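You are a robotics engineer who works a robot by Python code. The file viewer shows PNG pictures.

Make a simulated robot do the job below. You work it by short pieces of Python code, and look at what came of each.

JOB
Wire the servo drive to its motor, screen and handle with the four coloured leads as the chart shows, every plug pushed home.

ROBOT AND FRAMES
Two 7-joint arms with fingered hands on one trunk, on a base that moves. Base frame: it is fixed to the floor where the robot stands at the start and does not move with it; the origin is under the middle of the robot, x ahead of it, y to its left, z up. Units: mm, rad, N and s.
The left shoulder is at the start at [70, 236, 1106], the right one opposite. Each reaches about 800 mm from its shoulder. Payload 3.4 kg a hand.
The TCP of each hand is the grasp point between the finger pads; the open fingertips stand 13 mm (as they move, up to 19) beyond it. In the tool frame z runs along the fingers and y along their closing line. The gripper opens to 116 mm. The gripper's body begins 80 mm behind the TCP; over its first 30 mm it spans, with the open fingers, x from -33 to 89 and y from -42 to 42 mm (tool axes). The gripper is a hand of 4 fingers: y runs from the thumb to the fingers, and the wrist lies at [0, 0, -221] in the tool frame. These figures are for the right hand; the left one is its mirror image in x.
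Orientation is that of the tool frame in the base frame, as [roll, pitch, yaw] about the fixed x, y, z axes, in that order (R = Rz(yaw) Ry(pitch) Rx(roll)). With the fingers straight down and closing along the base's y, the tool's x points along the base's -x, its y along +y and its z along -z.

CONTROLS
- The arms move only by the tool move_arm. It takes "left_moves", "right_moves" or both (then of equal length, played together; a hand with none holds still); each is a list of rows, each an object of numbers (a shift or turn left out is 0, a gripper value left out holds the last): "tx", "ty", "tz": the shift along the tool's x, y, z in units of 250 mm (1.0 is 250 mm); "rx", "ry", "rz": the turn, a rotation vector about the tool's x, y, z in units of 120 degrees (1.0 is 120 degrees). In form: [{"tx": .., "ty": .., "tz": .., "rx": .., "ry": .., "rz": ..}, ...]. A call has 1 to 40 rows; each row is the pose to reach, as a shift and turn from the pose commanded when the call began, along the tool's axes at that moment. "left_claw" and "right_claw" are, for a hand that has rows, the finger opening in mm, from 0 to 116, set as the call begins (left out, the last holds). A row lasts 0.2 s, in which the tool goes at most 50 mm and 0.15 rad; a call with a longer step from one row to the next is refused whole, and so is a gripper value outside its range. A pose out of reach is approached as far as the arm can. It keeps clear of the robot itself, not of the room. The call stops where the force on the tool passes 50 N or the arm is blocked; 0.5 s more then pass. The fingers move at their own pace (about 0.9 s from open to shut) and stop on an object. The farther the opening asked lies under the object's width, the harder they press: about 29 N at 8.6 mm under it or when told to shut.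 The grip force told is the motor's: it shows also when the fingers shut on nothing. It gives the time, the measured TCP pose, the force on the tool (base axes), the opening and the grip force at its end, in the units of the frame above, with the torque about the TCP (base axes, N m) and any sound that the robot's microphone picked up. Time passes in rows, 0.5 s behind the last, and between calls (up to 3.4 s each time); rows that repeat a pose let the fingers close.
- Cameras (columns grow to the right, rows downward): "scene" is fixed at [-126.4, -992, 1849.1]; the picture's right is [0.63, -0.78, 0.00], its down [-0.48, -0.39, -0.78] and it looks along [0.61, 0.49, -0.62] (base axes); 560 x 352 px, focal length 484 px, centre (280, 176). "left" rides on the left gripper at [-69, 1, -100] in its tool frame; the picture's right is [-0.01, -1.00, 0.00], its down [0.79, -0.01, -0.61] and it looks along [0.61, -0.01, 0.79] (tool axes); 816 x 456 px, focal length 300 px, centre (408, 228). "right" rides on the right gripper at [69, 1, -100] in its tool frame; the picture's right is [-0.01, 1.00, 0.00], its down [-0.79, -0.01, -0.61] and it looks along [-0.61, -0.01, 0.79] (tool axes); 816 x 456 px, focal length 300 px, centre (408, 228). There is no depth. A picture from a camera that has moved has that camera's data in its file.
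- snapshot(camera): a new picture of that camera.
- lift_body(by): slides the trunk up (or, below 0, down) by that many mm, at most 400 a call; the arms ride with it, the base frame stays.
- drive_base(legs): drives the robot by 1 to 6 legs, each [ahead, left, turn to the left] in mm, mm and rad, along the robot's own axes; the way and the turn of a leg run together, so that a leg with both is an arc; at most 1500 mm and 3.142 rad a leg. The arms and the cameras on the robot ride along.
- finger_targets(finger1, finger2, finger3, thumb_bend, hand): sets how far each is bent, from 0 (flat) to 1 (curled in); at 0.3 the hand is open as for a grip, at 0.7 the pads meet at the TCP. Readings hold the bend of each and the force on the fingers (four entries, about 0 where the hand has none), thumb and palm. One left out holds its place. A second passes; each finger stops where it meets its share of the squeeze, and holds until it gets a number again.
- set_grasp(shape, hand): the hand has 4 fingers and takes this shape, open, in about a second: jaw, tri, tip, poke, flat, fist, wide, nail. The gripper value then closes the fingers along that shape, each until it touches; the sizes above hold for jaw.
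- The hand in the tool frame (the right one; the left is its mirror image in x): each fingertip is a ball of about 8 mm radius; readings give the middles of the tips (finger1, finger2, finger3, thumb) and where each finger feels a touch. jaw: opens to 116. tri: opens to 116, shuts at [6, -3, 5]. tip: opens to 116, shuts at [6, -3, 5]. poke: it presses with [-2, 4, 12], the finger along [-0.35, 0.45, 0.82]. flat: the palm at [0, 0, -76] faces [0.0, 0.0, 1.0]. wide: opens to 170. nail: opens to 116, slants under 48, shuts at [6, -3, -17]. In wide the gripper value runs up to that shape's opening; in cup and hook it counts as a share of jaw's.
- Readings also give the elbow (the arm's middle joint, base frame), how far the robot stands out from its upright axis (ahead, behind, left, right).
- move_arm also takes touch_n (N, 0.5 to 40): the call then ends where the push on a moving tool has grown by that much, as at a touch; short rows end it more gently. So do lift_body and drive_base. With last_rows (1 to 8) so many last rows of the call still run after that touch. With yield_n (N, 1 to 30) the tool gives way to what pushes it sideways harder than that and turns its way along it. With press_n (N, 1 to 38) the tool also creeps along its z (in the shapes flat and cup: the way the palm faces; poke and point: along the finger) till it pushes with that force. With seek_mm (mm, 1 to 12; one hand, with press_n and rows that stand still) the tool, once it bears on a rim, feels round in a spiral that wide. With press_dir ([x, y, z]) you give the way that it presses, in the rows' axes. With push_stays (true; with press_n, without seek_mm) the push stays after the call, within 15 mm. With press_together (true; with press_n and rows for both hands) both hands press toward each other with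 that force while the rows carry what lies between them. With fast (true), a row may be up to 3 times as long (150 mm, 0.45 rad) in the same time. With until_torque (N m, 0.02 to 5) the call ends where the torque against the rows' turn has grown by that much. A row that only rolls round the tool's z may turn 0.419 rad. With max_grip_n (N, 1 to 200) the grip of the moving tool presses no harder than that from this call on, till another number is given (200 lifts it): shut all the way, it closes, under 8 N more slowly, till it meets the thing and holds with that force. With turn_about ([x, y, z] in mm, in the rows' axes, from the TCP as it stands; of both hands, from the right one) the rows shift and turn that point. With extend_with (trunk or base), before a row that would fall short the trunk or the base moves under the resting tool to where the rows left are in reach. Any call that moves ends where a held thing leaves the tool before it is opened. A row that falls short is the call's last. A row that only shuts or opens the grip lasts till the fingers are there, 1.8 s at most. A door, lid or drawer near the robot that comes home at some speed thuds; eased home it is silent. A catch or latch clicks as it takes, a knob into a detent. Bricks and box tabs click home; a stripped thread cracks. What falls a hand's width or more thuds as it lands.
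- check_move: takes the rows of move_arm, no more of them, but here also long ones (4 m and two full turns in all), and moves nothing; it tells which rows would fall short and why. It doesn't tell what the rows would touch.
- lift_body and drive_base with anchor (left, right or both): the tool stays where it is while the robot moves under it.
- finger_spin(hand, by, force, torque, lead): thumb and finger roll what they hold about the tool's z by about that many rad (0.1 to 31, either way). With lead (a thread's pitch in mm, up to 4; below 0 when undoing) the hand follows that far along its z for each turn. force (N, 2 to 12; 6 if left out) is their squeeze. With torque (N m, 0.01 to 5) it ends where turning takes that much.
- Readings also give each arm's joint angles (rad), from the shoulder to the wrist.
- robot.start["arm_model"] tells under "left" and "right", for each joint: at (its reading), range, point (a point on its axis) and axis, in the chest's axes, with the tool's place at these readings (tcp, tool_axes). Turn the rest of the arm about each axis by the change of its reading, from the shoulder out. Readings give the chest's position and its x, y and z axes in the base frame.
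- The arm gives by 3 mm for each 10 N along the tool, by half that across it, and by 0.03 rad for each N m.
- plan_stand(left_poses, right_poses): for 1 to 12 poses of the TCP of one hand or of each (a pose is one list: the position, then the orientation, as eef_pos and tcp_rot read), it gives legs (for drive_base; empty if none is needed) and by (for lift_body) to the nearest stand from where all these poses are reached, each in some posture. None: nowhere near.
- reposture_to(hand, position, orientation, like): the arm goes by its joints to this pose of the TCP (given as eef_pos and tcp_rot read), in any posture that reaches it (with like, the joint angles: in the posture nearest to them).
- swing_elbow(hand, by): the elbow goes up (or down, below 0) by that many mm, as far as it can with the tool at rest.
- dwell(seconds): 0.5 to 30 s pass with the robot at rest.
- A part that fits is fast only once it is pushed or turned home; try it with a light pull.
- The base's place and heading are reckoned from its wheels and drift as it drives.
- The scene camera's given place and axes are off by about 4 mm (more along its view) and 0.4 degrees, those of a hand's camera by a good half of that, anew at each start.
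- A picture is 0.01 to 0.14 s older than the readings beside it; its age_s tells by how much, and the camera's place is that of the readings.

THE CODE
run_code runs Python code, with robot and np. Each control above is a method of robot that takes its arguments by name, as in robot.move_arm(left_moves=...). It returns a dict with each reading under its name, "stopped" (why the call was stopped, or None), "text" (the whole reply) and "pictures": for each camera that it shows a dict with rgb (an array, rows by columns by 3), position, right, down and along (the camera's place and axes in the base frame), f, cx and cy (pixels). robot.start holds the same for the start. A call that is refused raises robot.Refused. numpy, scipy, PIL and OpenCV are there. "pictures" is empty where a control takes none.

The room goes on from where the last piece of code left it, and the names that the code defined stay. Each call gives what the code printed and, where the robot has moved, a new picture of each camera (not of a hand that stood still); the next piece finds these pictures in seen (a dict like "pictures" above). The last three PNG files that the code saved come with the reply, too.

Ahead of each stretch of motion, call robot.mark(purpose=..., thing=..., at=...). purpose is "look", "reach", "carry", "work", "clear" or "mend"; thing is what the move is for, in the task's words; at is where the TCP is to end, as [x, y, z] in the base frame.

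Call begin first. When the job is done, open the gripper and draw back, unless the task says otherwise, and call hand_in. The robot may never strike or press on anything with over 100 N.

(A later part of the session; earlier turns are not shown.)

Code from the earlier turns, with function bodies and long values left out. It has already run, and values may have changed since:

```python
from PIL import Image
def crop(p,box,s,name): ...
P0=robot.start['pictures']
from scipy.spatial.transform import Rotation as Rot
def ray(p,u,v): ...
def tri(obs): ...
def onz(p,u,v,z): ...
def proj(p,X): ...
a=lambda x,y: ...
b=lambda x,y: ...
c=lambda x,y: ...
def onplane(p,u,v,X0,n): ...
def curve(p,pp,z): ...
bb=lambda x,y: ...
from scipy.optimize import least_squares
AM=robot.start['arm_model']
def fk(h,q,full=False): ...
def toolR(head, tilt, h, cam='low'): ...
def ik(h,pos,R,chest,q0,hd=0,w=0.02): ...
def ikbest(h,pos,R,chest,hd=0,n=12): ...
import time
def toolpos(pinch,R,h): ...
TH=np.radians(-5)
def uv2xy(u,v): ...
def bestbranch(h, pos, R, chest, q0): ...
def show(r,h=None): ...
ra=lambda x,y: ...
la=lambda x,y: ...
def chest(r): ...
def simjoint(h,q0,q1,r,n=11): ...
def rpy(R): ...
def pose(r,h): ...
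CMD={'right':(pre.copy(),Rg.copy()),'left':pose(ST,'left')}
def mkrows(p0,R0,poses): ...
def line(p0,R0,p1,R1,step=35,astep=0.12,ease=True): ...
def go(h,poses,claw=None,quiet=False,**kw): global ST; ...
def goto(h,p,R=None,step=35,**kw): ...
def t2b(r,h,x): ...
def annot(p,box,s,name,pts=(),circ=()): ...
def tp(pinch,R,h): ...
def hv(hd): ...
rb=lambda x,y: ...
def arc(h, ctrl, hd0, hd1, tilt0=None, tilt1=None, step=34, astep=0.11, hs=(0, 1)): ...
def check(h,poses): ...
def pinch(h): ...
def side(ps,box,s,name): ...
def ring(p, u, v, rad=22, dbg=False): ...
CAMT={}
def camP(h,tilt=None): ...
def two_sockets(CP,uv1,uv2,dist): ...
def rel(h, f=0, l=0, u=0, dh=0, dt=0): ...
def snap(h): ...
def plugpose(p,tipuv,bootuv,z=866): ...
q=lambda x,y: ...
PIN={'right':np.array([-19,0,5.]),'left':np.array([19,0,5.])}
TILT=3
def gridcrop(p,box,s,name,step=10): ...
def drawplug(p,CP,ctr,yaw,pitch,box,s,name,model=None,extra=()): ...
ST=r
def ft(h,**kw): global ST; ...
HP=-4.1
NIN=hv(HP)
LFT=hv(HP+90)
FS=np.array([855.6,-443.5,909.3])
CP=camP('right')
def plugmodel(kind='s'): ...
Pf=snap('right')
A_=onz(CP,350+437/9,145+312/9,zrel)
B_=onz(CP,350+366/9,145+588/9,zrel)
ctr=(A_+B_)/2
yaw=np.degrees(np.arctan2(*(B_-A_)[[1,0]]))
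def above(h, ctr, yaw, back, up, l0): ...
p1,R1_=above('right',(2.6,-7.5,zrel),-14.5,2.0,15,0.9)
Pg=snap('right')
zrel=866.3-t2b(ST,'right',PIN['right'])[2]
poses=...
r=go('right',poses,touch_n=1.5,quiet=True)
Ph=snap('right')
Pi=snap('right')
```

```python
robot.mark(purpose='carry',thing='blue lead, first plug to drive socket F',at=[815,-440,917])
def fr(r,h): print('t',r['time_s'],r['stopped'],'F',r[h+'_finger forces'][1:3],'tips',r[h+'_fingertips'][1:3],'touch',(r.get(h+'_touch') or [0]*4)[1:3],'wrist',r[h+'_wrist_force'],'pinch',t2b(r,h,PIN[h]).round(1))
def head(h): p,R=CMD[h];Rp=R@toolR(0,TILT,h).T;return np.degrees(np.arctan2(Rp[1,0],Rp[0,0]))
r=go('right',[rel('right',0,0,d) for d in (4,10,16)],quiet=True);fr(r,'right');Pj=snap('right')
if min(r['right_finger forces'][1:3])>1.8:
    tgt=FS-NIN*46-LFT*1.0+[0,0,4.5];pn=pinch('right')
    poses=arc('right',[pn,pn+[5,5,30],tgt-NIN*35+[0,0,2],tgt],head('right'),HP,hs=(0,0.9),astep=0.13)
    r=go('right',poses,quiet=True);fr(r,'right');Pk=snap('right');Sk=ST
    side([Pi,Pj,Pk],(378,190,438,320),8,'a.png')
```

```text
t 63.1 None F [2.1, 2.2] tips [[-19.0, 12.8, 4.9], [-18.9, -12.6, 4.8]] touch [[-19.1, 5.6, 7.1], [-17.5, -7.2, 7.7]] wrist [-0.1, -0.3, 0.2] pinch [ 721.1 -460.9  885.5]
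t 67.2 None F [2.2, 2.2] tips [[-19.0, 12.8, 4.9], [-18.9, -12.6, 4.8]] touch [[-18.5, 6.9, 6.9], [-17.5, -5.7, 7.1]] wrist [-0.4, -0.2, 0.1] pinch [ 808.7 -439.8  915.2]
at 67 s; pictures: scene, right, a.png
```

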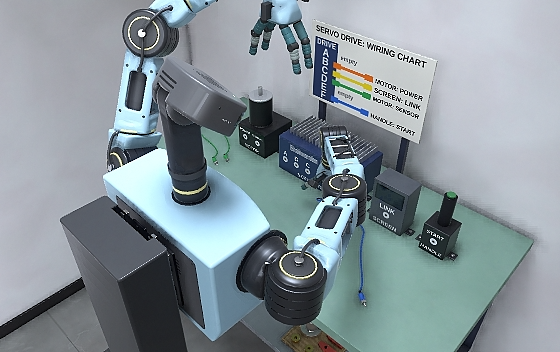

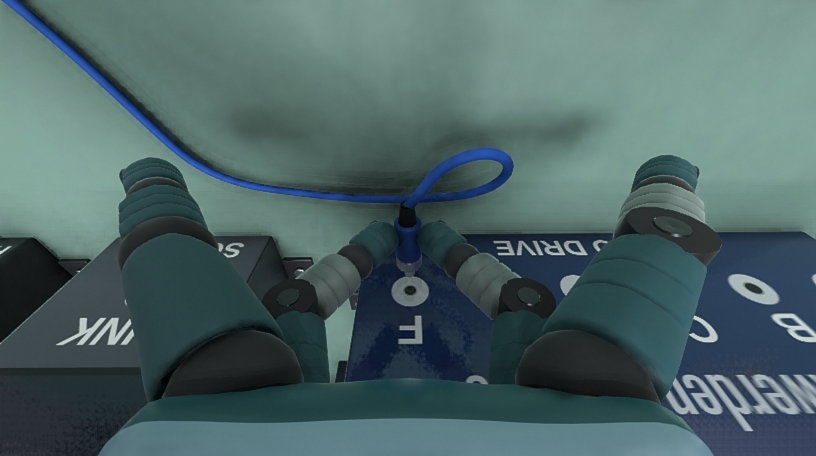

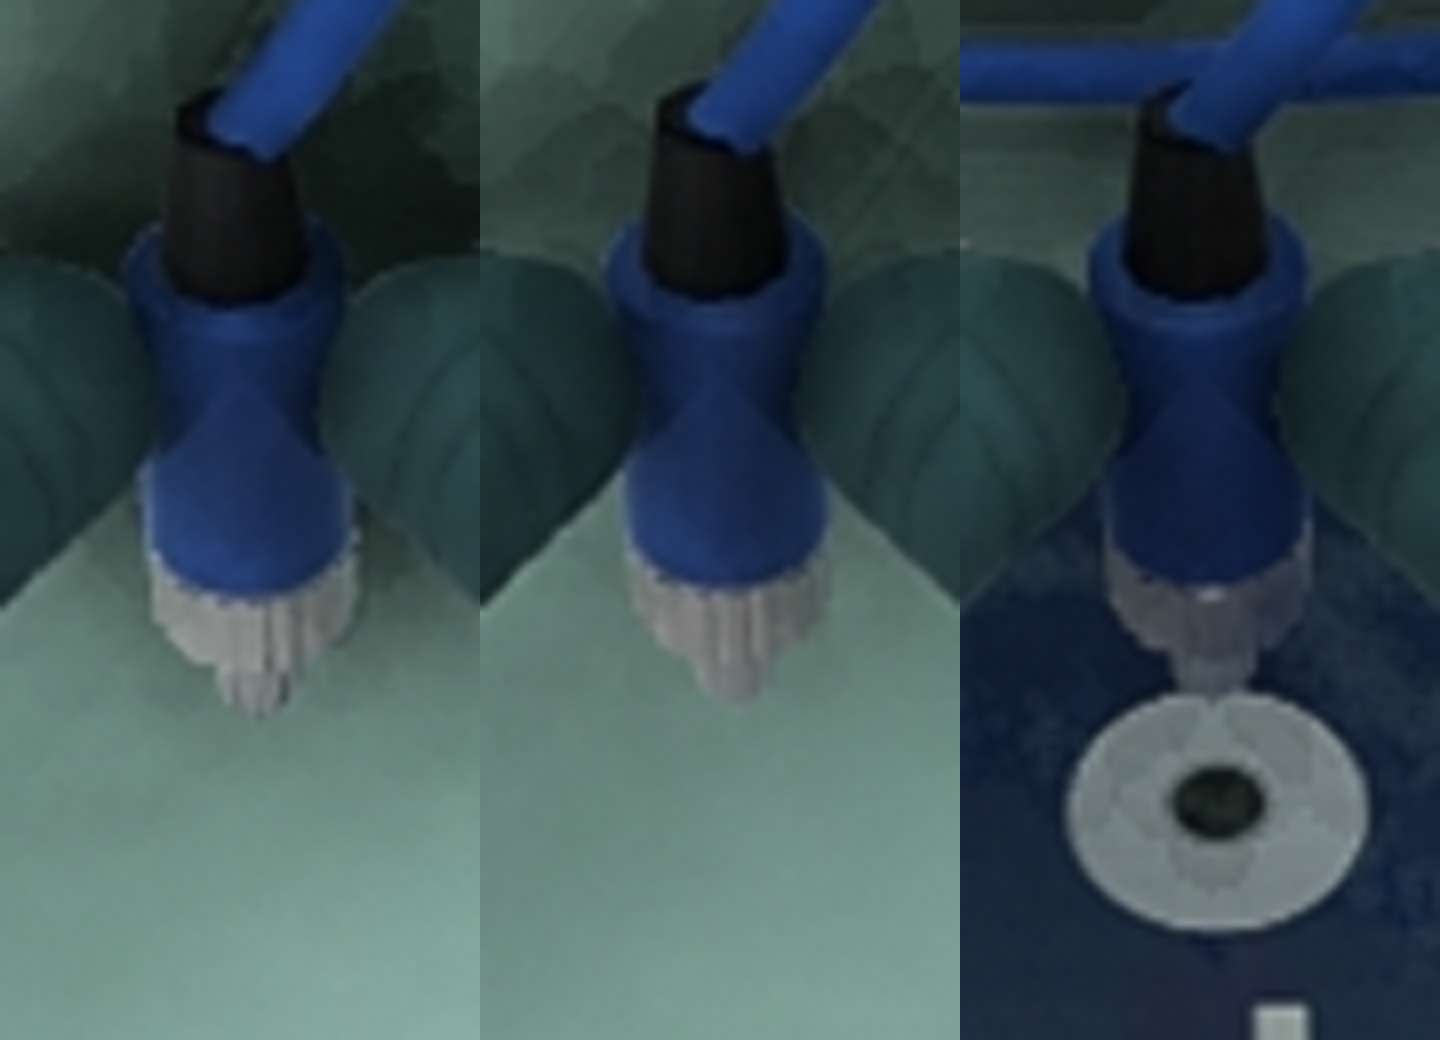

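```python
print(ring(Pk,753,289,32))
XF,XB,yw=two_sockets(CP,(410.25,290.4),ring(Pk,753,289,32)[1][1:3],194.4);print(XF,XB,yw)
d8=(np.array([82.5,-0.2,-1.7])-camP('right',8)['position'])@camP('right',8)['along'];print('ring dia',32.9*d8/299.5, 38*((XF-CP['position'])@CP['along'])/299.5)
print('bench',onplane(CP,408,236,XF,np.array([1,0,0])))
A_=onz(CP,378+(1199-960)/8,190+272/8,-4.3);print('rear',A_)
for z in (-4,-5,-6): print(onz(CP,378+(1214-960)/8,190+(700-42)/8,z),np.linalg.norm(onz(CP,378+(1214-960)/8,190+(700-42)/8,z)-A_))
drawplug(Pk,CP,A_+[10.7,0.4,-0.3],2,-1.5,(378,190,438,310),8,'a.png')
```

```text
[('ring', 753.64, 289.32, 21.3, 55.1), ('hole', 753.58, 288.47, 8.0, 20.9)]
[43.97871957  1.10124435 -6.64132685] [ 44.32958878 195.50092771  -6.64132685] -0.10341222123420588
ring dia 21.611771917350794 21.61846065735349
bench [ 43.97871957  -0.13285243 -53.01007835]
rear [-6.9704988   0.23881548 -4.3       ]
[25.47433836  0.90549499 -4.        ] 32.453072581742155
[26.61437098  0.90458847 -5.        ] 33.598760868562934
[27.7544036   0.90368195 -6.        ] 34.77284708220648
at 67 s; pictures: a.png
```

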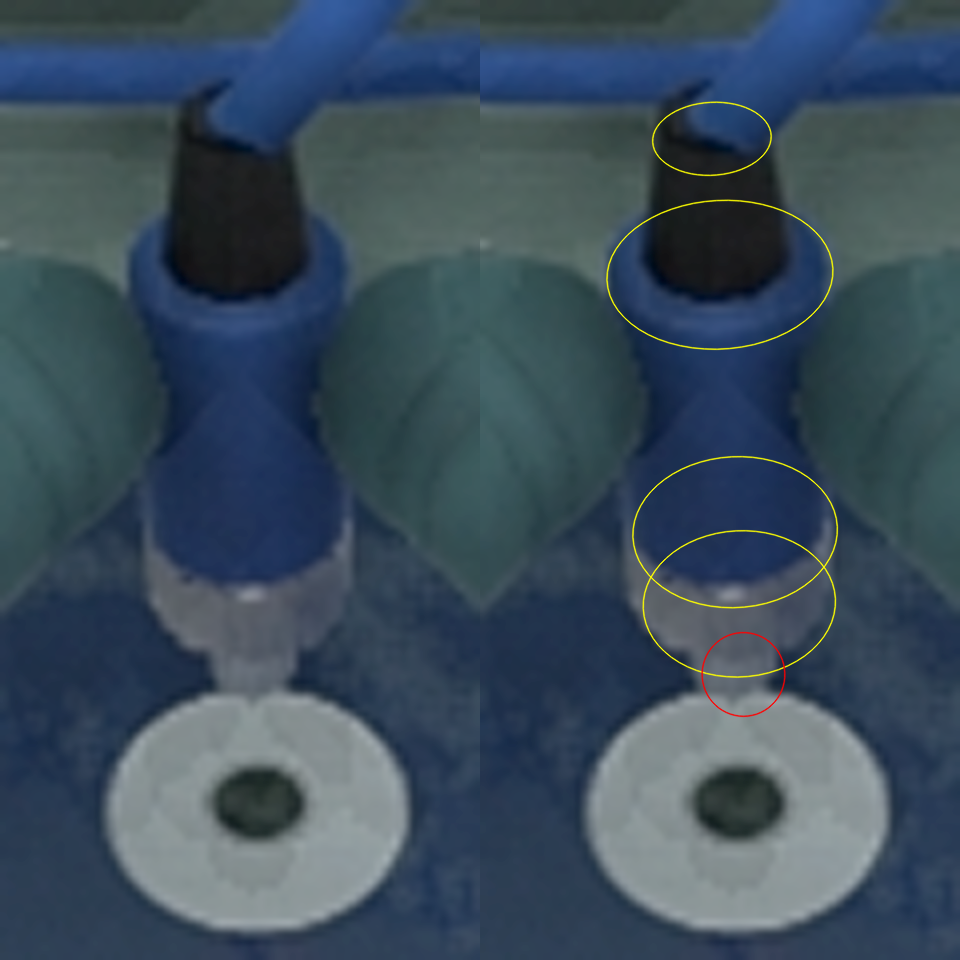

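```python
robot.mark(purpose='work',thing='blue lead, first plug into drive socket F',at=(CMD['right'][0]+NIN*25).tolist())
fs=[3,6,9,11,13,15,17,19,21,23,25]
poses=[rel('right',f,0.8*min(1,f/9),-2.4*min(1,f/9),dh=-1.3*min(1,f/9),dt=2*min(1,f/9)) for f in fs]
pn0=pinch('right')
r=go('right',poses,touch_n=2.2,quiet=True);TILT=5;fr(r,'right');print('advance',(t2b(r,'right',PIN['right'])-pn0)@NIN)
Pl=snap('right');side([Pk,Pl],(368,190,448,320),8,'a.png')
```

```text
t 69.7 stopped in row 11 (right hand): the held thing left the tool; the commanded pose is now the measured one F [0.1, 0.0] tips [[-18.3, 7.0, 4.0], [-18.9, -7.7, 4.0]] touch [0, 0] wrist [0.6, -0.1, 0.2] pinch [ 826.9 -440.2  912.8]
advance 17.126634142283756
at 70 s; pictures: scene, right, a.png
```

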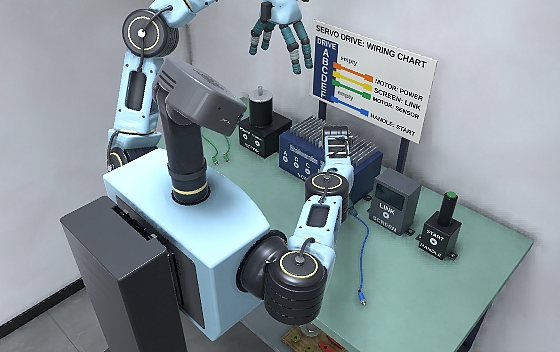

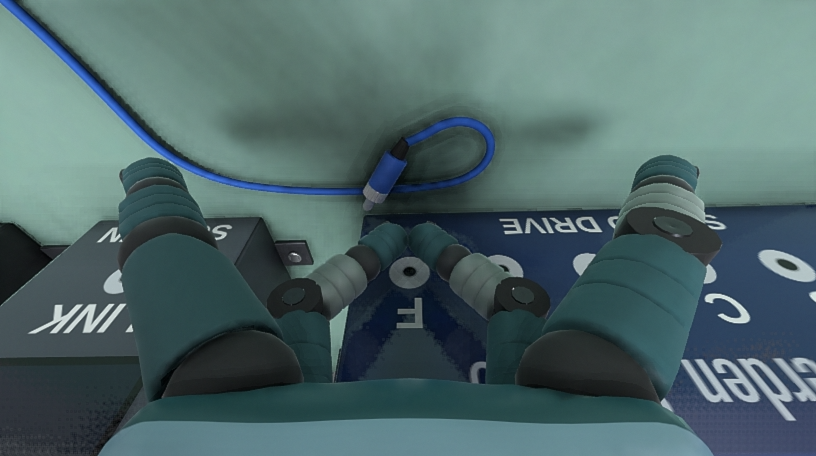

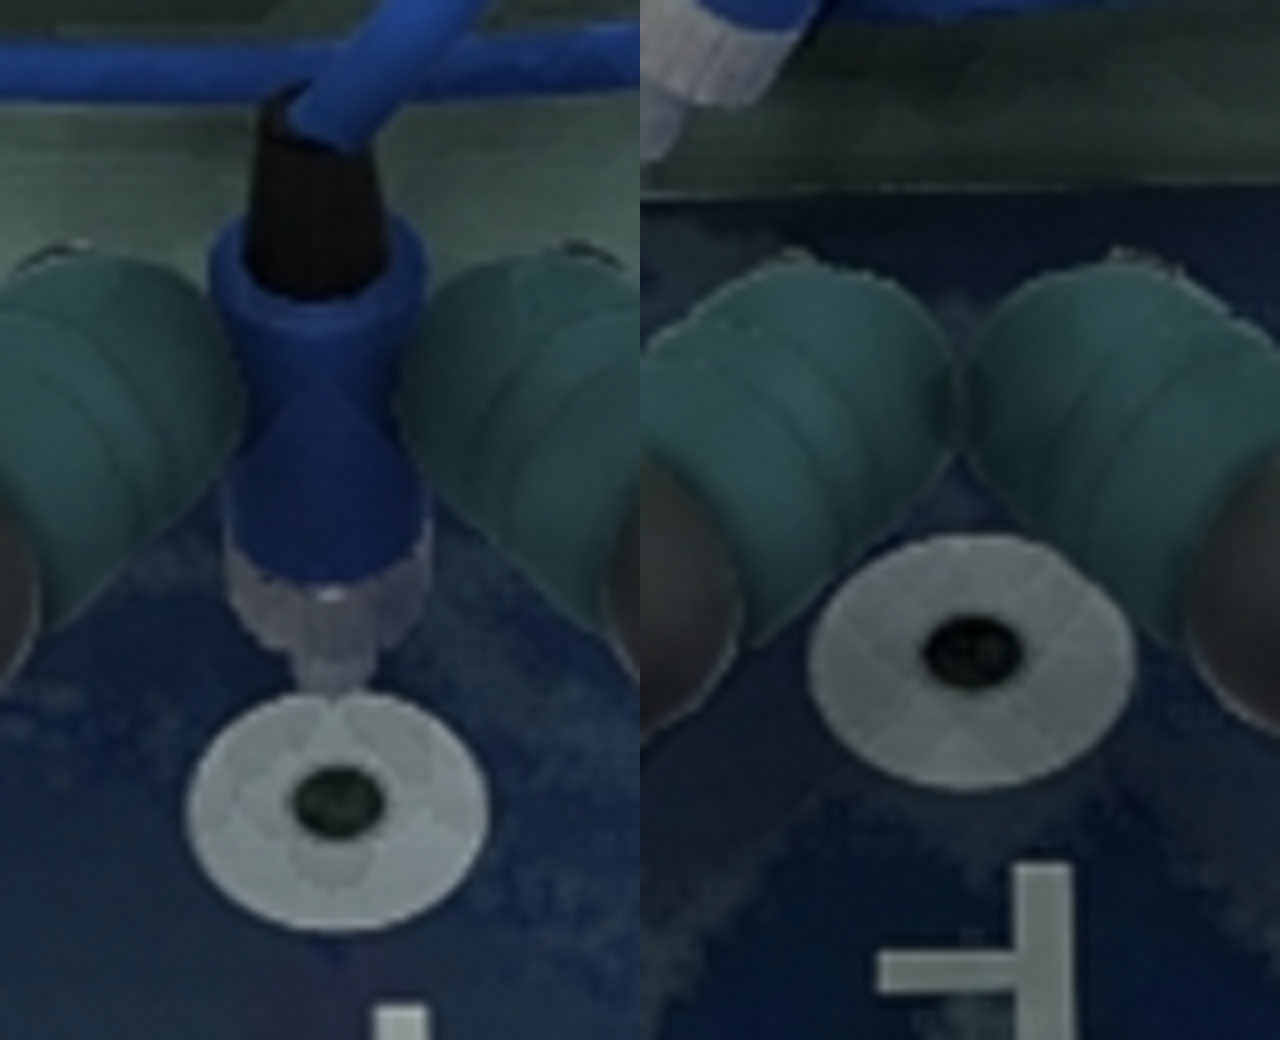

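```python
Pm=snap('right');CP=camP('right');Image.fromarray(Pm['rgb']).save('b.png')
crop(Pm,(330,100,520,300),6,'a.png')
print(ring(Pm,409.5,271.5,22),ring(Pm,788,264,36))
print(two_sockets(CP,(409.5,271.5),ring(Pm,788,264,36)[1][1:3],194.4))
crop(P0['right'],(195,135,295,265),7,'c1.png');crop(P0['right'],(525,135,625,265),7,'c2.png')
Image.fromarray(np.hstack([np.array(Image.open('c1.png')),np.array(Image.open('c2.png'))])).save('c.png')
crop(Pm,(330,100,520,300),6,'a.png');Image.fromarray(Pm['rgb']).save('b.png');Image.open('c.png').save('c.png')
```

```text
[('ring', 409.49, 272.71, 31.7, 40.0), ('hole', 409.59, 271.78, 10.6, 14.3)] [('ring', 787.62, 265.81, 22.6, 62.0), ('hole', 787.38, 264.76, 8.5, 23.5)]
(array([25.98422884,  0.77677668, -3.92811951]), array([ 22.72564214, 195.14946409,  -3.92811951]), np.float64(0.9604527229418022))
at 70 s; pictures: a.png, b.png, c.png
```

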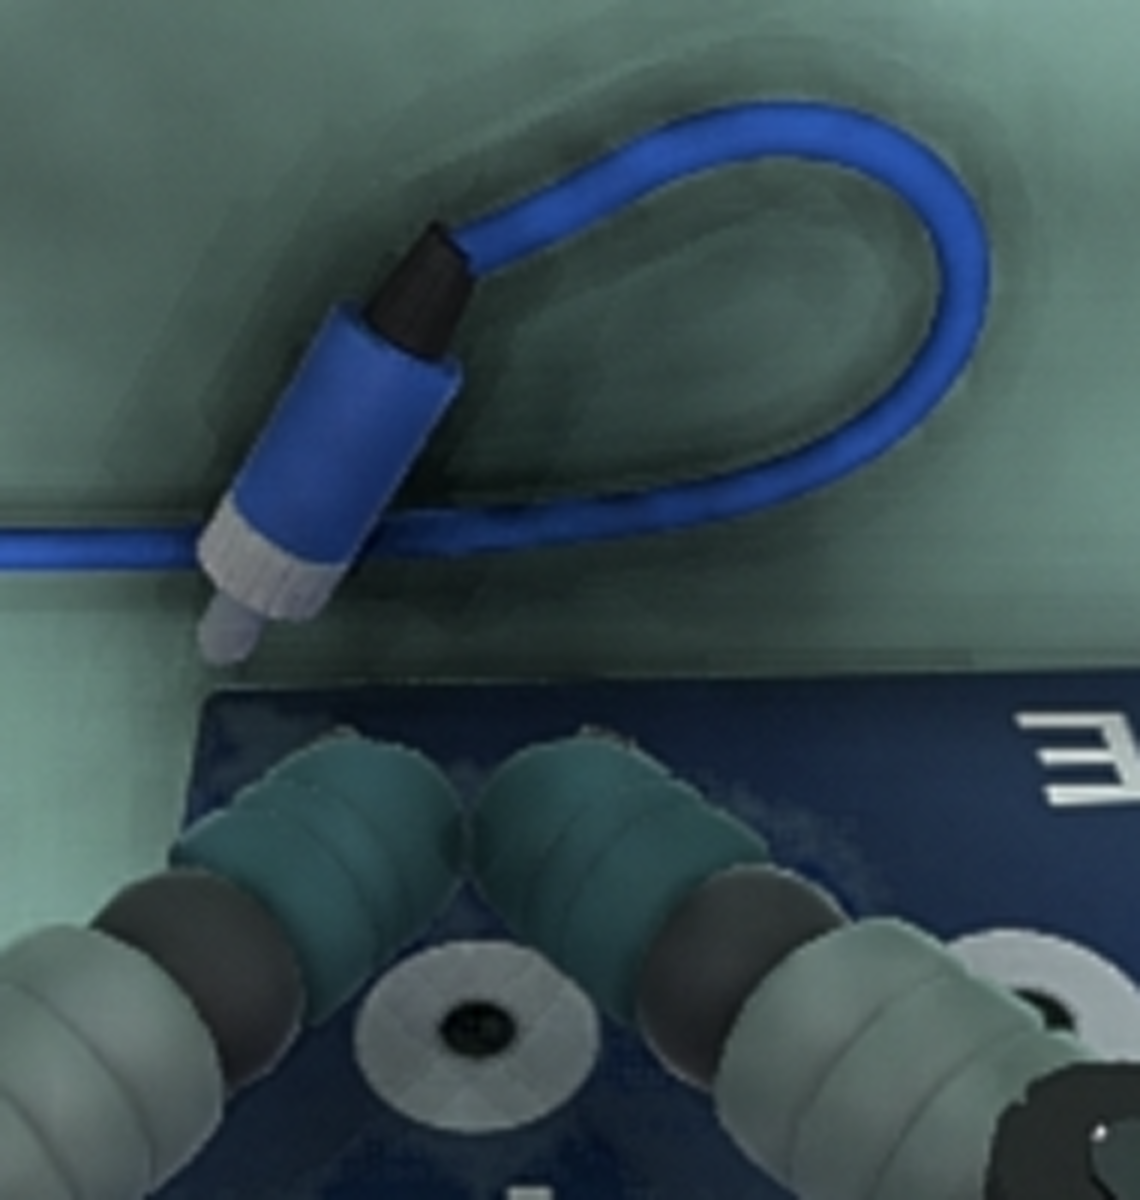

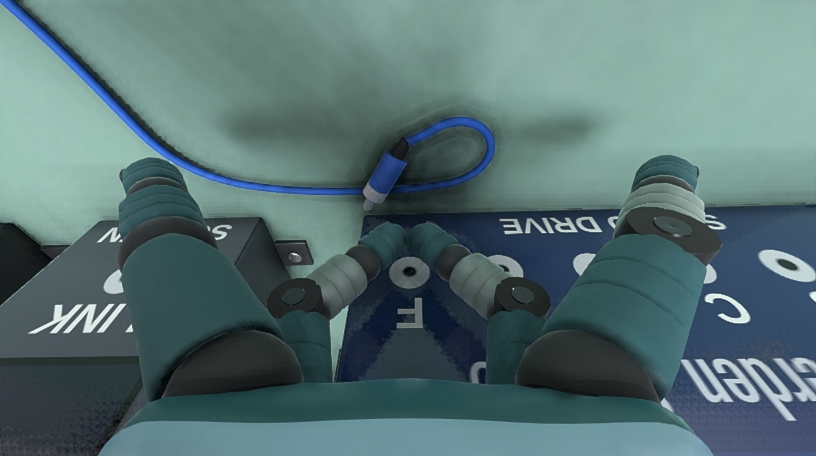

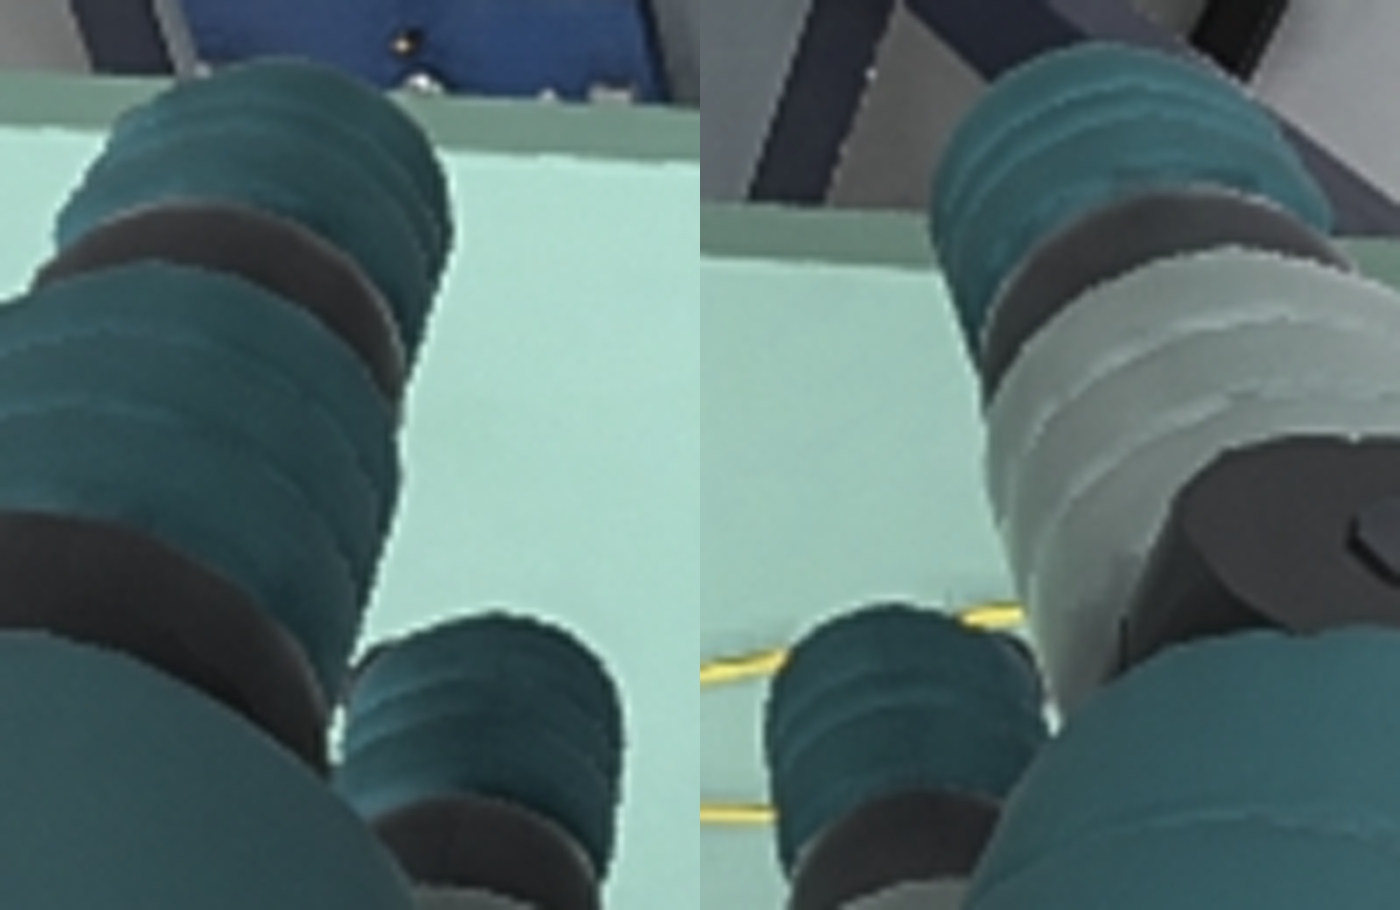

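```python
def calib(h,obs,rad=None):
    C=CAMT[h]
    def res(x):
        Rd=Rot.from_rotvec(x[4:7]).as_matrix();rt,dn,al=Rd@C['right'],Rd@C['down'],Rd@C['along'];o=C['position']+x[:3];out=[]
        for X,kind,val,sg in obs:
            q=np.array(X)-o
            n=(rt-al*(val-408)/299.5) if kind=='u' else (dn-al*(val-228)/299.5)
            out.append((q@n/np.linalg.norm(n)-sg*x[3])/0.25)
        return np.r_[out,x[:3]/2.0,(x[3]-8)/0.3,x[4:7]/0.004]
    s=least_squares(res,np.r_[0,0,0,8,0,0,0.]);print(s.x.round(4),res(s.x)[:len(obs)].round(1)*0.25);return s.x
obsR=[((19,-66,5),'u',259.9,-1),((19,66,5),'u',558.0,1),((-19,-66,5),'u',284.1,-1),((-19,66,5),'u',534.4,1),
      ((19,-66,5),'v',143.3,1),((19,66,5),'v',141.0,1),((-19,-66,5),'v',222.6,1),((-19,66,5),'v',221.3,1)]
xr=calib('right',obsR[:4]);xr=calib('right',obsR)
q=lambda x,y:(330+x/6,100+y/6)
Xh=np.array([25.98,0.78,-3.93]);print('bench',onplane(CP,*q(480,684),Xh,np.array([1,0,0])),'corner',onplane(CP,*q(207,693),Xh,np.array([1,0,0])))
for z in (-46,-44,-42,-40): print(z,'rear',onz(CP,*q(400,340),z).round(1),'front',onz(CP,*q(292,515),z).round(1),'tip',onz(CP,*q(224,638),z).round(1))
print([onz(CP,*q(*xy),-50).round(0).tolist()[:2] for xy in [(0,548),(190,550),(400,533),(700,502),(900,415),(965,280),(900,160),(780,125),(620,170),(470,250)]])
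```

```text
[ 3.8180e-01 -7.0770e-01 -4.9280e-01  7.9912e+00  5.0000e-04  7.0000e-04
 -5.0000e-04] [-0.15  0.05  0.15 -0.05]
[ 5.4000e-03 -6.9050e-01 -1.5953e+00  7.7702e+00  1.6000e-03 -1.2000e-03
 -1.9000e-03] [-0.075  0.025  0.15  -0.125 -0.125 -0.175  0.2    0.1  ]
bench [ 25.98         1.33461691 -51.16944829] corner [ 25.98       -27.76137169 -50.03681169]
-46 rear [-17.8  -5.6 -46. ] front [  0.6 -16.5 -46. ] tip [ 15.4 -24.5 -46. ]
-44 rear [-18.9  -5.5 -44. ] front [ -0.8 -16.3 -44. ] tip [ 13.8 -24.1 -44. ]
-42 rear [-20.1  -5.4 -42. ] front [ -2.1 -16.  -42. ] tip [ 12.3 -23.8 -42. ]
-40 rear [-21.2  -5.3 -40. ] front [ -3.5 -15.8 -40. ] tip [ 10.7 -23.4 -40. ]
[[7.0, -46.0], [7.0, -27.0], [6.0, -6.0], [2.0, 23.0], [-7.0, 41.0], [-21.0, 45.0], [-32.0, 37.0], [-35.0, 27.0], [-31.0, 13.0], [-24.0, 1.0]]
at 70 s; pictures: none, as the robot has not moved
```

```python
TF=74
def Rflat(hd,h,tilt=None): return toolR(hd,TF if tilt is None else tilt,h,'high')
def ikm(h,pinchpos,R,chest,q0,hd=TH,wc=0.0):
    pos=np.array(pinchpos)-R@PIN[h]
    Rc=Rot.from_euler('z',hd).as_matrix();p=Rc.T@(pos-np.array(chest));Rl=Rc.T@R
    lo,hi=np.array(AM[h]['range']).T;mid=(lo+hi)/2;hw=(hi-lo)/2;q0=np.clip(q0,lo+.01,hi-.01)
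    def res(q):
        T,RT=fk(h,q);return np.r_[(T-p)/20,Rot.from_matrix(Rl.T@RT).as_rotvec()*10,0.1*((q-mid)/hw)**4,wc*(q-q0)]
    s=least_squares(res,q0,bounds=(lo,hi),max_nfev=60);r=res(s.x)
    return s.x,np.linalg.norm(r[:3])*20+np.linalg.norm(r[3:6])*20,float(np.min(np.r_[s.x-lo,hi-s.x])),np.array(chest)+Rc@fk(h,s.x,True)[2][3]
def multi(h,pos,hd,chest,n=8):
    lo,hi=np.array(AM[h]['range']).T;rs=np.random.RandomState(1);out={}
    for i in range(n):
        q,e,m,el=ikm(h,pos,Rflat(hd,h),chest,lo+(hi-lo)*(0.15+0.7*rs.rand(7)))
        if e<2 and el[2]>960: out[tuple(np.round(q*2))]=(round(m,2),q.round(2).tolist(),el.round(0).tolist())
    return sorted(out.values(),reverse=True)[:3]
t0=time.time()
ch=np.r_[uv2xy(270,-430),1225]
for nm,h,pos,hd in [('b1','right',(815,-450,866),-37),('F','right',(836,-442,910),-4),('b2','right',(587,-657,866),-147),('START','right',(812,-741,910),-4),('y','left',(645,-118,866),-95),('C','left',(850,-296,910),-4),('LINK','left',(825,-591,910),-4)]:
    print(nm)
    for o in multi(h,pos,hd,ch): print('    ',o)
print(time.time()-t0)
```

```text
b1
F
     (0.33, [1.31, -0.04, -2.05, 1.3, 0.03, -1.31, -2.68], [541.0, -678.0, 1143.0])
     (0.31, [0.48, -0.09, -0.98, 1.3, 2.31, 1.01, -0.28], [423.0, -656.0, 994.0])
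     (0.22, [0.39, -0.16, -0.85, 1.3, -0.94, -0.92, 2.78], [403.0, -637.0, 986.0])
b2
START
     (0.37, [1.29, 0.94, -2.0, 1.82, -0.43, -0.96, -2.63], [432.0, -912.0, 1164.0])
     (0.32, [1.21, 0.96, -1.9, 1.82, -0.44, -0.94, -2.69], [424.0, -915.0, 1153.0])
     (0.19, [0.58, 0.94, -1.12, 1.82, 2.67, 0.79, 0.06], [371.0, -906.0, 1079.0])
y
     (0.37, [0.8, 1.17, -1.5, 0.91, -0.24, 1.64, 2.4], [438.0, 9.0, 1134.0])
     (0.22, [0.27, 0.98, -0.42, 0.91, 2.31, -1.78, -0.5], [407.0, -8.0, 1076.0])
     (0.0, [1.35, 1.05, -2.52, 0.91, -2.86, -1.64, -0.99], [482.0, -7.0, 1170.0])
C
     (0.36, [1.32, 0.83, -2.04, 1.82, -0.35, -1.08, -2.64], [529.0, -55.0, 1163.0])
     (0.21, [0.3, 0.69, -0.76, 1.82, 2.65, 0.79, -0.26], [419.0, -71.0, 1017.0])
LINK
     (0.25, [1.25, -0.15, -1.99, 1.15, 0.03, -1.31, -2.73], [562.0, -309.0, 1129.0])
     (0.23, [0.58, -0.17, -1.07, 1.15, 2.32, 1.08, -0.18], [470.0, -308.0, 1011.0])
     (0.21, [1.18, -0.12, -1.9, 1.15, -0.06, -1.31, -2.79], [559.0, -303.0, 1116.0])
13.991178512573242
at 70 s; pictures: none, as the robot has not moved
```

```python
robot.mark(purpose='mend',thing='blue lead, first plug',at=(CMD['right'][0]+[-12,-10,-45]).tolist())
r=ft('right',finger2=0.57,finger3=0.82,thumb_bend=0.92);print(r['right_fingertips'])
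```

```text
t 71.4 bend [0.05, 0.58, 0.79, 0.3] F [0.0, 0.0] tips [[-18.3, 24.4, 4.0], [-18.8, 6.7, -5.5]] touch [0, 0] wrist [-0.7, -0.1, -0.5] None
[[18.9, 87.1, -7.5], [-18.3, 24.4, 4.0], [-18.8, 6.7, -5.5], [19.6, -39.4, 12.2]]
at 71 s; pictures: scene, right
```

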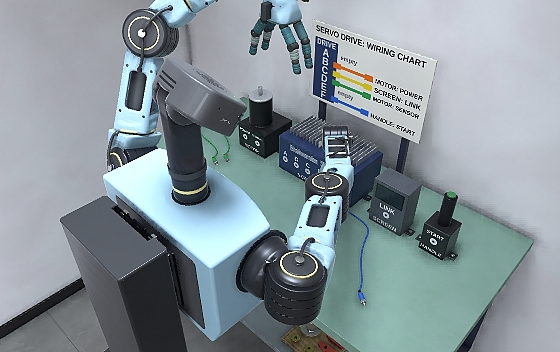

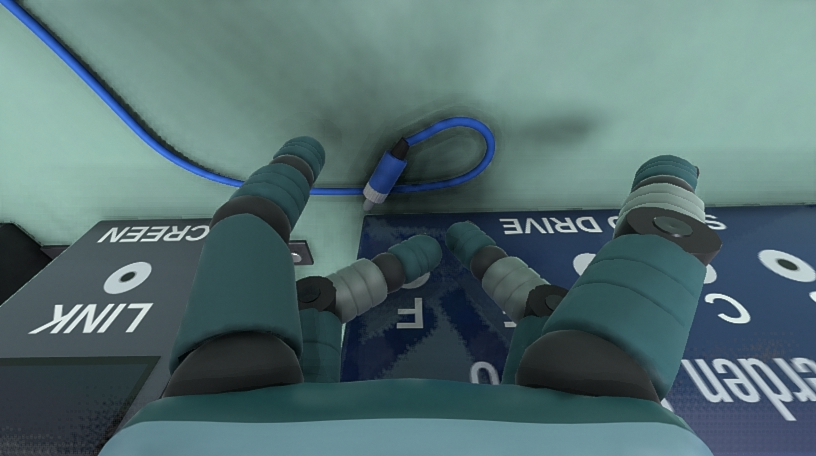

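```python
CAMT['right']['position']=np.array([69,1,-100.])+np.array([0.2,-0.7,-1.2])
CP=camP('right')
Pn=snap('right');crop(Pn,(280,205,580,335),4,'a.png')
CT=CAMT['right']
for nm,uv in dict(tip3=(424,251),dip3=(388,268),pip3=(315,297),tip2=(464,239),dip2=(487,262)).items(): print(nm,onplane(CT,*uv,np.array([-19,0,0]),np.array([1,0,0])).round(1))
print(proj(CT,(-18.8,6.7,-5.5)),proj(CT,(-18.3,24.4,4)))
```

```text
tip3 [-19.    6.6  -2.4]
dip3 [-19.   -8.8 -12.7]
pip3 [-19.  -35.3 -27.7]
tip2 [-19.   25.4   5.7]
dip2 [-19.   32.8  -9.6]
[424.59198219 255.44118956] [462.50835626 240.1937307 ]
at 71 s; pictures: a.png
```

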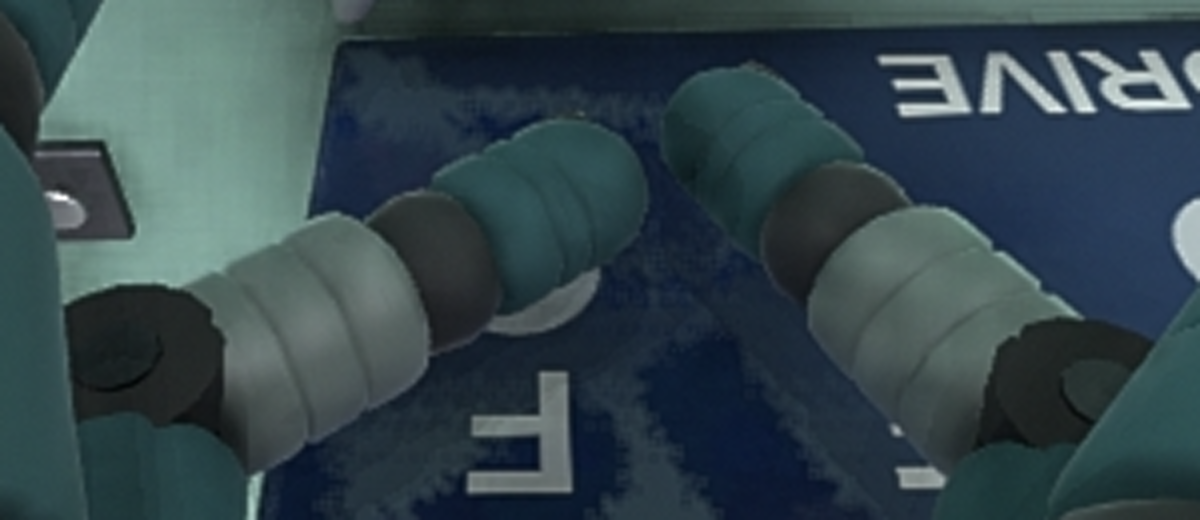

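```python
r=ft('right',finger2=0.48,finger3=0.785,thumb_bend=0.9);print(r['right_fingertips'])
# general hand state: plug frame (origin pinch, heading) + tilt + roll
def RR(h,hd,tilt,roll): return Rot.from_euler('z',hd,degrees=True).as_matrix()@Rot.from_euler('x',roll,degrees=True).as_matrix()@toolR(0,tilt,h)
def camB(h,st=None):
    # calibrated camera in the base frame, from the commanded pose (or a reading)
    p,R=CMD[h] if st is None else pose(st,h);C=CAMT[h]
    return dict(position=p+R@C['position'],right=R@C['right'],down=R@C['down'],along=R@C['along'],f=C['f'],cx=C['cx'],cy=C['cy'])
CB=camB('right',ST);ZP=866.4
A_=onz(CB,*q(400,340),ZP);B_=onz(CB,*q(292,515),ZP+0.5);T_=onz(CB,*q(224,638),ZP+1);ctr=(A_+B_)/2;yaw=np.degrees(np.arctan2(*(T_-A_)[[1,0]]));print(A_,B_,T_,ctr,yaw)
FS2=onplane(CB,409.55,271.6,CB['position']+NIN*(25.98-camP('right')['position'][0]-0.1),NIN);print('F',FS2,'plug to panel',(FS2-ctr)@NIN)
drawplug(Pn,CB,ctr,yaw,1.5,(345,125,425,220),8,'a.png')
```

```text
t 73.0 bend [0.05, 0.48, 0.78, 0.75] F [0.1, 0.1] tips [[-19.3, 39.8, 5.2], [-19.5, 5.0, -4.5]] touch [0, 0] wrist [-0.1, 0.9, -0.2] None
[[18.9, 87.1, -7.5], [-19.3, 39.8, 5.2], [-19.5, 5.0, -4.5], [18.5, 10.0, -2.5]]
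[ 809.28161738 -444.95081728  866.4       ] [ 826.48276474 -457.69468283  866.9       ] [ 840.22558273 -467.0467585   867.4       ] [ 817.88219106 -451.32275006  866.65      ] -35.52922791231505
F [ 852.14642492 -442.66328462  910.51648802] plug to panel 33.55741459549511
at 73 s; pictures: scene, right, a.png
```

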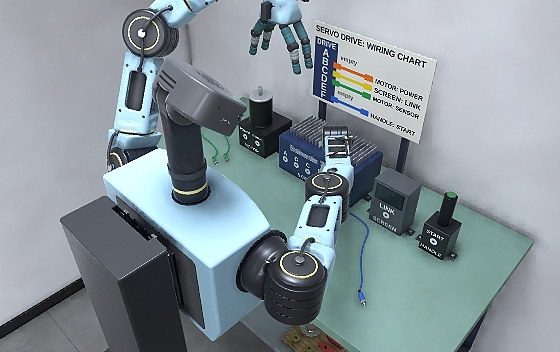

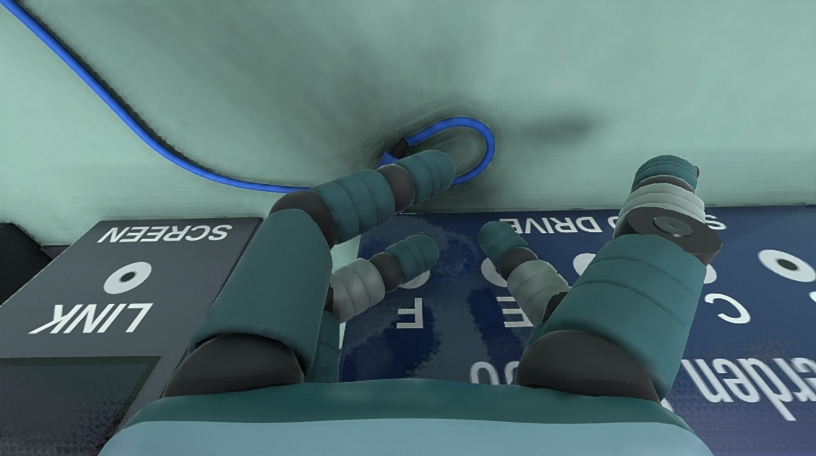

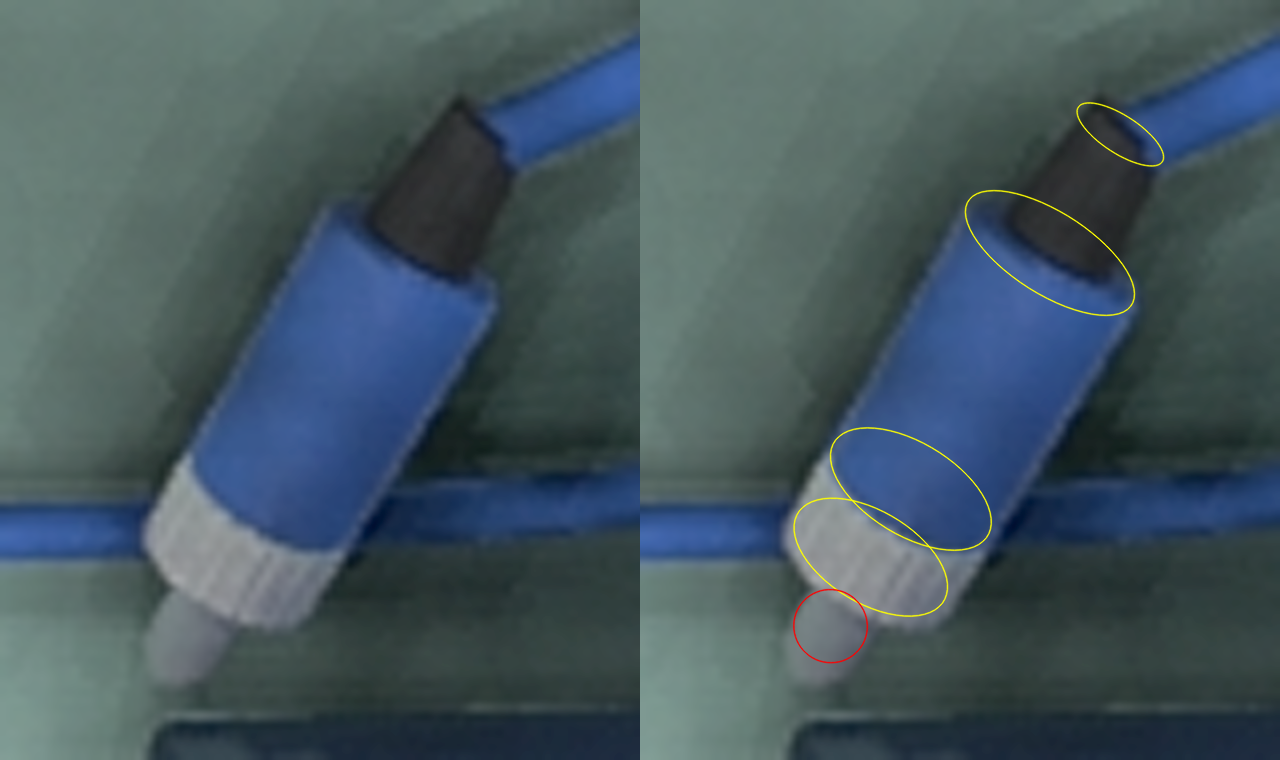

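```python
def fitplug(CB,rear,tip,zrear,Lrt=35.5):
    A=onz(CB,*rear,zrear);o,d=ray(CB,*tip)
    b=(o-A)@d;disc=b*b-((o-A)@(o-A)-Lrt**2);s=[-b-np.sqrt(max(disc,0)),-b+np.sqrt(max(disc,0))]
    T=min([o+d*t for t in s],key=lambda X:abs(X[2]-A[2]));ax=(T-A)/Lrt
    return A+ax*10.7,np.degrees(np.arctan2(ax[1],ax[0])),np.degrees(np.arcsin(ax[2]))
ctr,yaw,pit=fitplug(CB,(345+412/8,125+251/8),(345+181/8,125+650/8),866.4);print(ctr,yaw,pit,(FS2-ctr)@NIN)
drawplug(Pn,CB,ctr,yaw,pit,(345,125,425,220),8,'a.png')
PIN['right']=np.array([-19,18.5,0.2])
Rg=RR('right',yaw,2+pit,21);pn=ctr-hv(yaw)*2+[0,0,1]
pts=dict(tip2=((-19,40,5),8),tip3=((-19,5,-4.5),8),pip3=((-19,-36,-33),13),pip2=((-19,56,-44),14),palm_a=((-33,42,-80),0),palm_b=((-33,-42,-80),0),palm_c=((-33,42,-123),0),f1tip=((19,87,-8),8),f1pip=((19,75,-55),14),thpip=((19,-36,-35),13),wrist=((0,0,-160),42),cam=((89,-42,-80),0))
for k,(x,rad) in pts.items():
    X=pn+Rg@(np.array(x)-PIN['right']);print(k,'panel gap',round((FS2-X)@NIN-rad,1),'height',round(X[2]-860-rad,1))
print(ikm('right',pn,Rg,ST['chest position'],np.array(ST['right_joint angles'])))
```

```text
[ 817.63135872 -451.32371688  867.78342315] -36.47329195329044 7.4286748844581005 33.807535877193956
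tip2 panel gap 15.2 height 4.1
tip3 panel gap 35.8 height 0.3
pip3 panel gap 60.6 height 6.8
pip2 panel gap 17.2 height 48.9
palm_a panel gap 38.8 height 93.2
palm_b panel gap 80.8 height 63.1
palm_c panel gap 52.9 height 132.8
f1tip panel gap 26.4 height 27.1
f1pip panel gap 41.8 height 60.1
thpip panel gap 91.7 height 2.9
wrist panel gap 70.5 height 104.8
cam panel gap 178.6 height 44.4
(array([ 1.11341774,  0.14511495, -1.42868354,  1.20304357,  0.93164242,
       -1.11845659,  0.10981485]), np.float64(0.004098238541712519), 0.5465449457363145, array([ 521.82267293, -725.02731177, 1105.14166012]))
at 73 s; pictures: a.png
```

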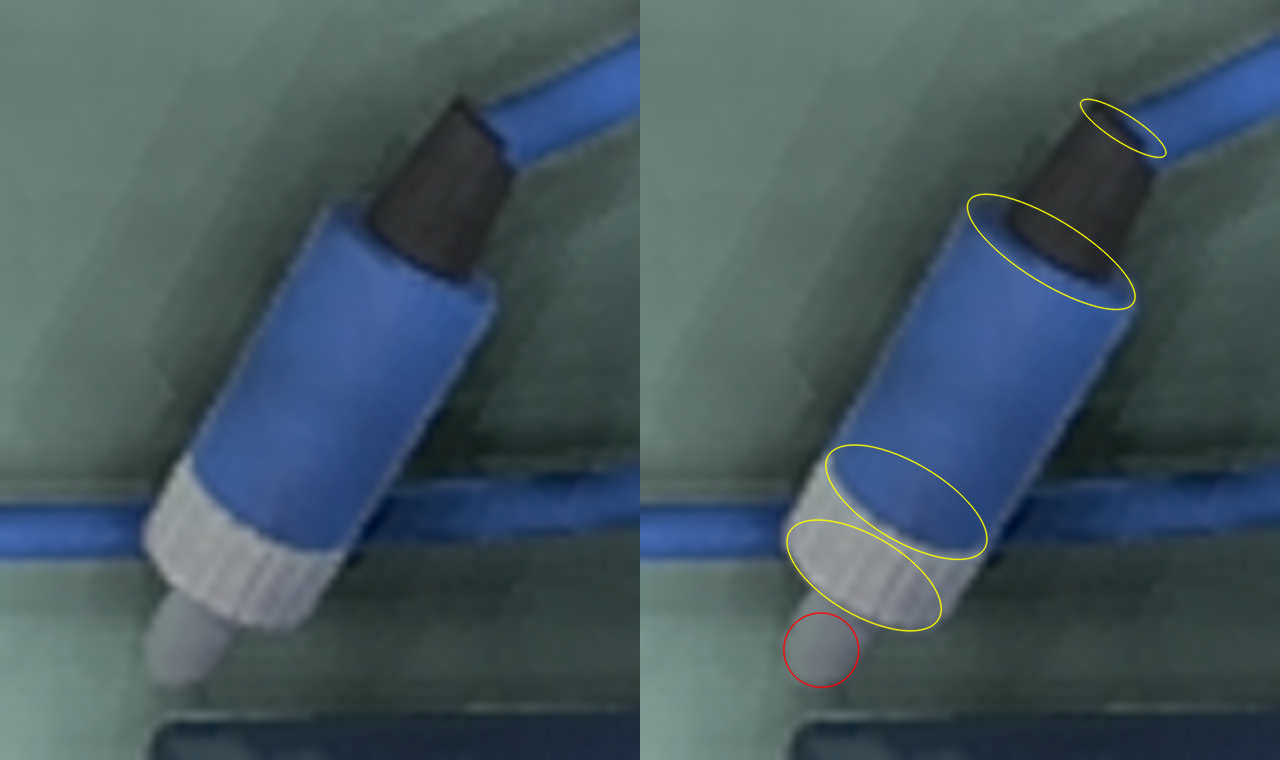

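```python
ft('right',finger2=0.505)
def gaps(h,poses,X0):
    return [round(min((X0-(p+R@np.array(x)))@NIN-rad for x,rad in pts.values())) for p,R in poses]
def path(h,ctrl,R1,step=34,astep=0.11,hs=(0,1)):
    # bezier path of the pinch point; orientation blends on the way
    R0=CMD[h][1];C=np.array([pinch(h)]+list(ctrl),float);ss=np.linspace(0,1,200);rv=Rot.from_matrix(R1@R0.T).as_rotvec()
    def at(s):
        Q=C.copy()
        while len(Q)>1: Q=Q[:-1]*(1-s)+Q[1:]*s
        w=np.clip((s-hs[0])/(hs[1]-hs[0]),0,1);R=Rot.from_rotvec(rv*w).as_matrix()@R0
        return Q[0]-R@PIN[h],R
    return timed(at,step,astep)
def timed(at,step,astep):
    ss=np.linspace(0,1,200);A=[at(s) for s in ss]
    cost=np.r_[0,np.cumsum([1e-6+max(np.linalg.norm(A[i+1][0]-A[i][0])/step,np.linalg.norm(Rot.from_matrix(A[i][1].T@A[i+1][1]).as_rotvec())/astep) for i in range(199)])]
    n=int(np.ceil(cost[-1]*1.15))+1;out=[]
    for i in range(1,n+1):
        s=i/n;s=0.6*s+0.4*(3*s*s-2*s**3);out.append(at(np.interp(s*cost[-1],cost,ss)))
    return out
PIN['right']=np.array([-19,20.0,0.2])
pn=ctr-hv(yaw)*3.3
poses=path('right',[pinch('right')-NIN*15,pn+[0,0,18]],Rg);print(gaps('right',poses,FS2))
r=go('right',poses)
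```

```text
t 74.1 bend [0.05, 0.5, 0.78, 0.9] F [0.0, 0.1] tips [[-19.1, 36.6, 3.8], [-19.5, 5.0, -4.5]] touch [0, 0] wrist [0.3, 0.5, 0.2] None
[16, 18, 19, 20, 20, 20, 18, 17]
t 76.5 stopped: None
right {'eef_pos': [790.1, -454.7, 875.6], 'tcp_rot': [2.771, 0.152, 2.444], 'wrist_force': [-0.3, -0.5, 0.3], 'moment': [0.0, 0.0, -0.01], 'opening': 57.4, 'finger_force': 0.0, 'bend': [0.05, 0.5, 0.78, 0.9], 'finger forces': [0.0, 0.0, 0.1, 0.0, 0.0, 0.1], 'fingertips': [[18.9, 87.1, -7.5], [-19.1, 36.6, 3.8], [-19.5, 5.0, -4.5], [19.1, 16.2, -12.4]], 'joint angles': [1.414, 0.147, -1.808, 1.251, 1.251, -0.942, 0.253], 'elbow': [541.2, -732.6, 1171.9]}
{"right joints allow a turn about the tool's z of": [3.316, -3.142], 'robot x, y, heading': [227.5, -450.8, -0.091], 'chest position': [229.0, -452.8, 1220.7]}
err [ 0.7 -2.3 -0.3] [ 0.03  0.09 -0.09]
at 77 s; pictures: scene, right
```

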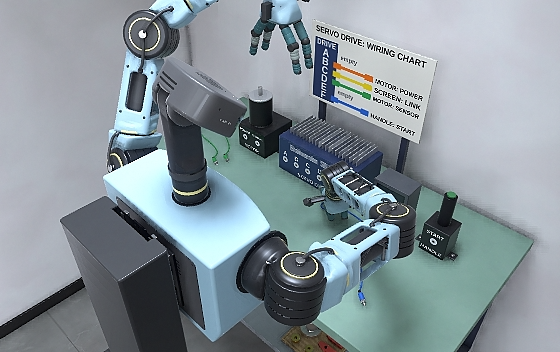

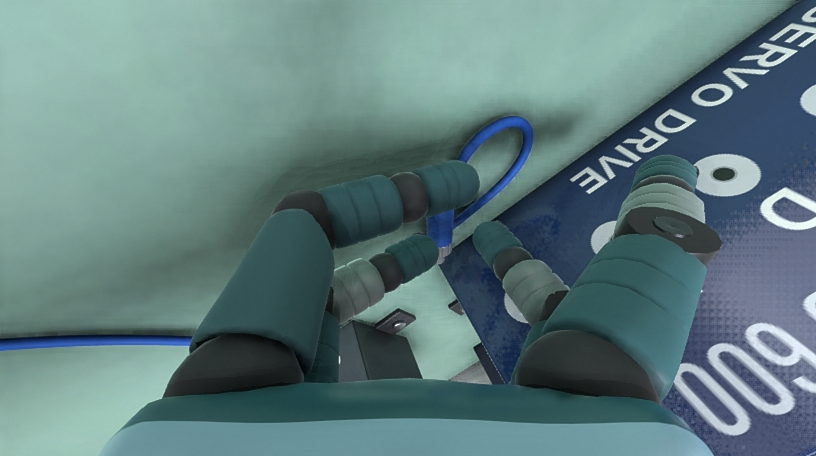

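```python
Po=snap('right');CT=CAMT['right']
crop(Po,(260,140,560,330),4,'b.png')
def hgt(x,R): return (R@(np.array(x)-PIN['right']))[2]
for nm,uv,xx in [('thtip',(458,183),19),('thdip',(408,197),19),('thmid',(362,209),19),('thpip',(298,226),19),('tip3',(419,254),-19),('dip3',(385,270),-19),('mid3',(355,285),-19)]:
    X=onplane(CT,*uv,np.array([xx,0,0]),np.array([1,0,0]));print(nm,X.round(1),'over pinch',round(hgt(X,Rg),1),'px/mm',round(299.5/((X-CT['position'])@CT['along']),2))
print(proj(CT,(19.1,16.2,-12.4)))
CB=camB('right');drawplug(Po,CB,ctr,yaw,pit,(405,185,485,280),8,'a.png')
```

```text
thtip [ 19.   17.  -10.2] over pinch 2.7 px/mm 2.92
thdip [ 19.   -0.1 -19. ] over pinch 4.7 px/mm 3.13
thmid [ 19.  -14.  -25.7] over pinch 5.9 px/mm 3.31
thpip [ 19.  -31.  -34.1] over pinch 7.5 px/mm 3.57
tip3 [-19.    4.3  -4.3] over pinch -1.5 px/mm 2.29
dip3 [-19.   -9.9 -13.9] over pinch 2.2 px/mm 2.44
mid3 [-19.  -21.1 -21.9] over pinch 5.6 px/mm 2.57
[456.43028701 185.97003306]
at 77 s; pictures: b.png, a.png
```

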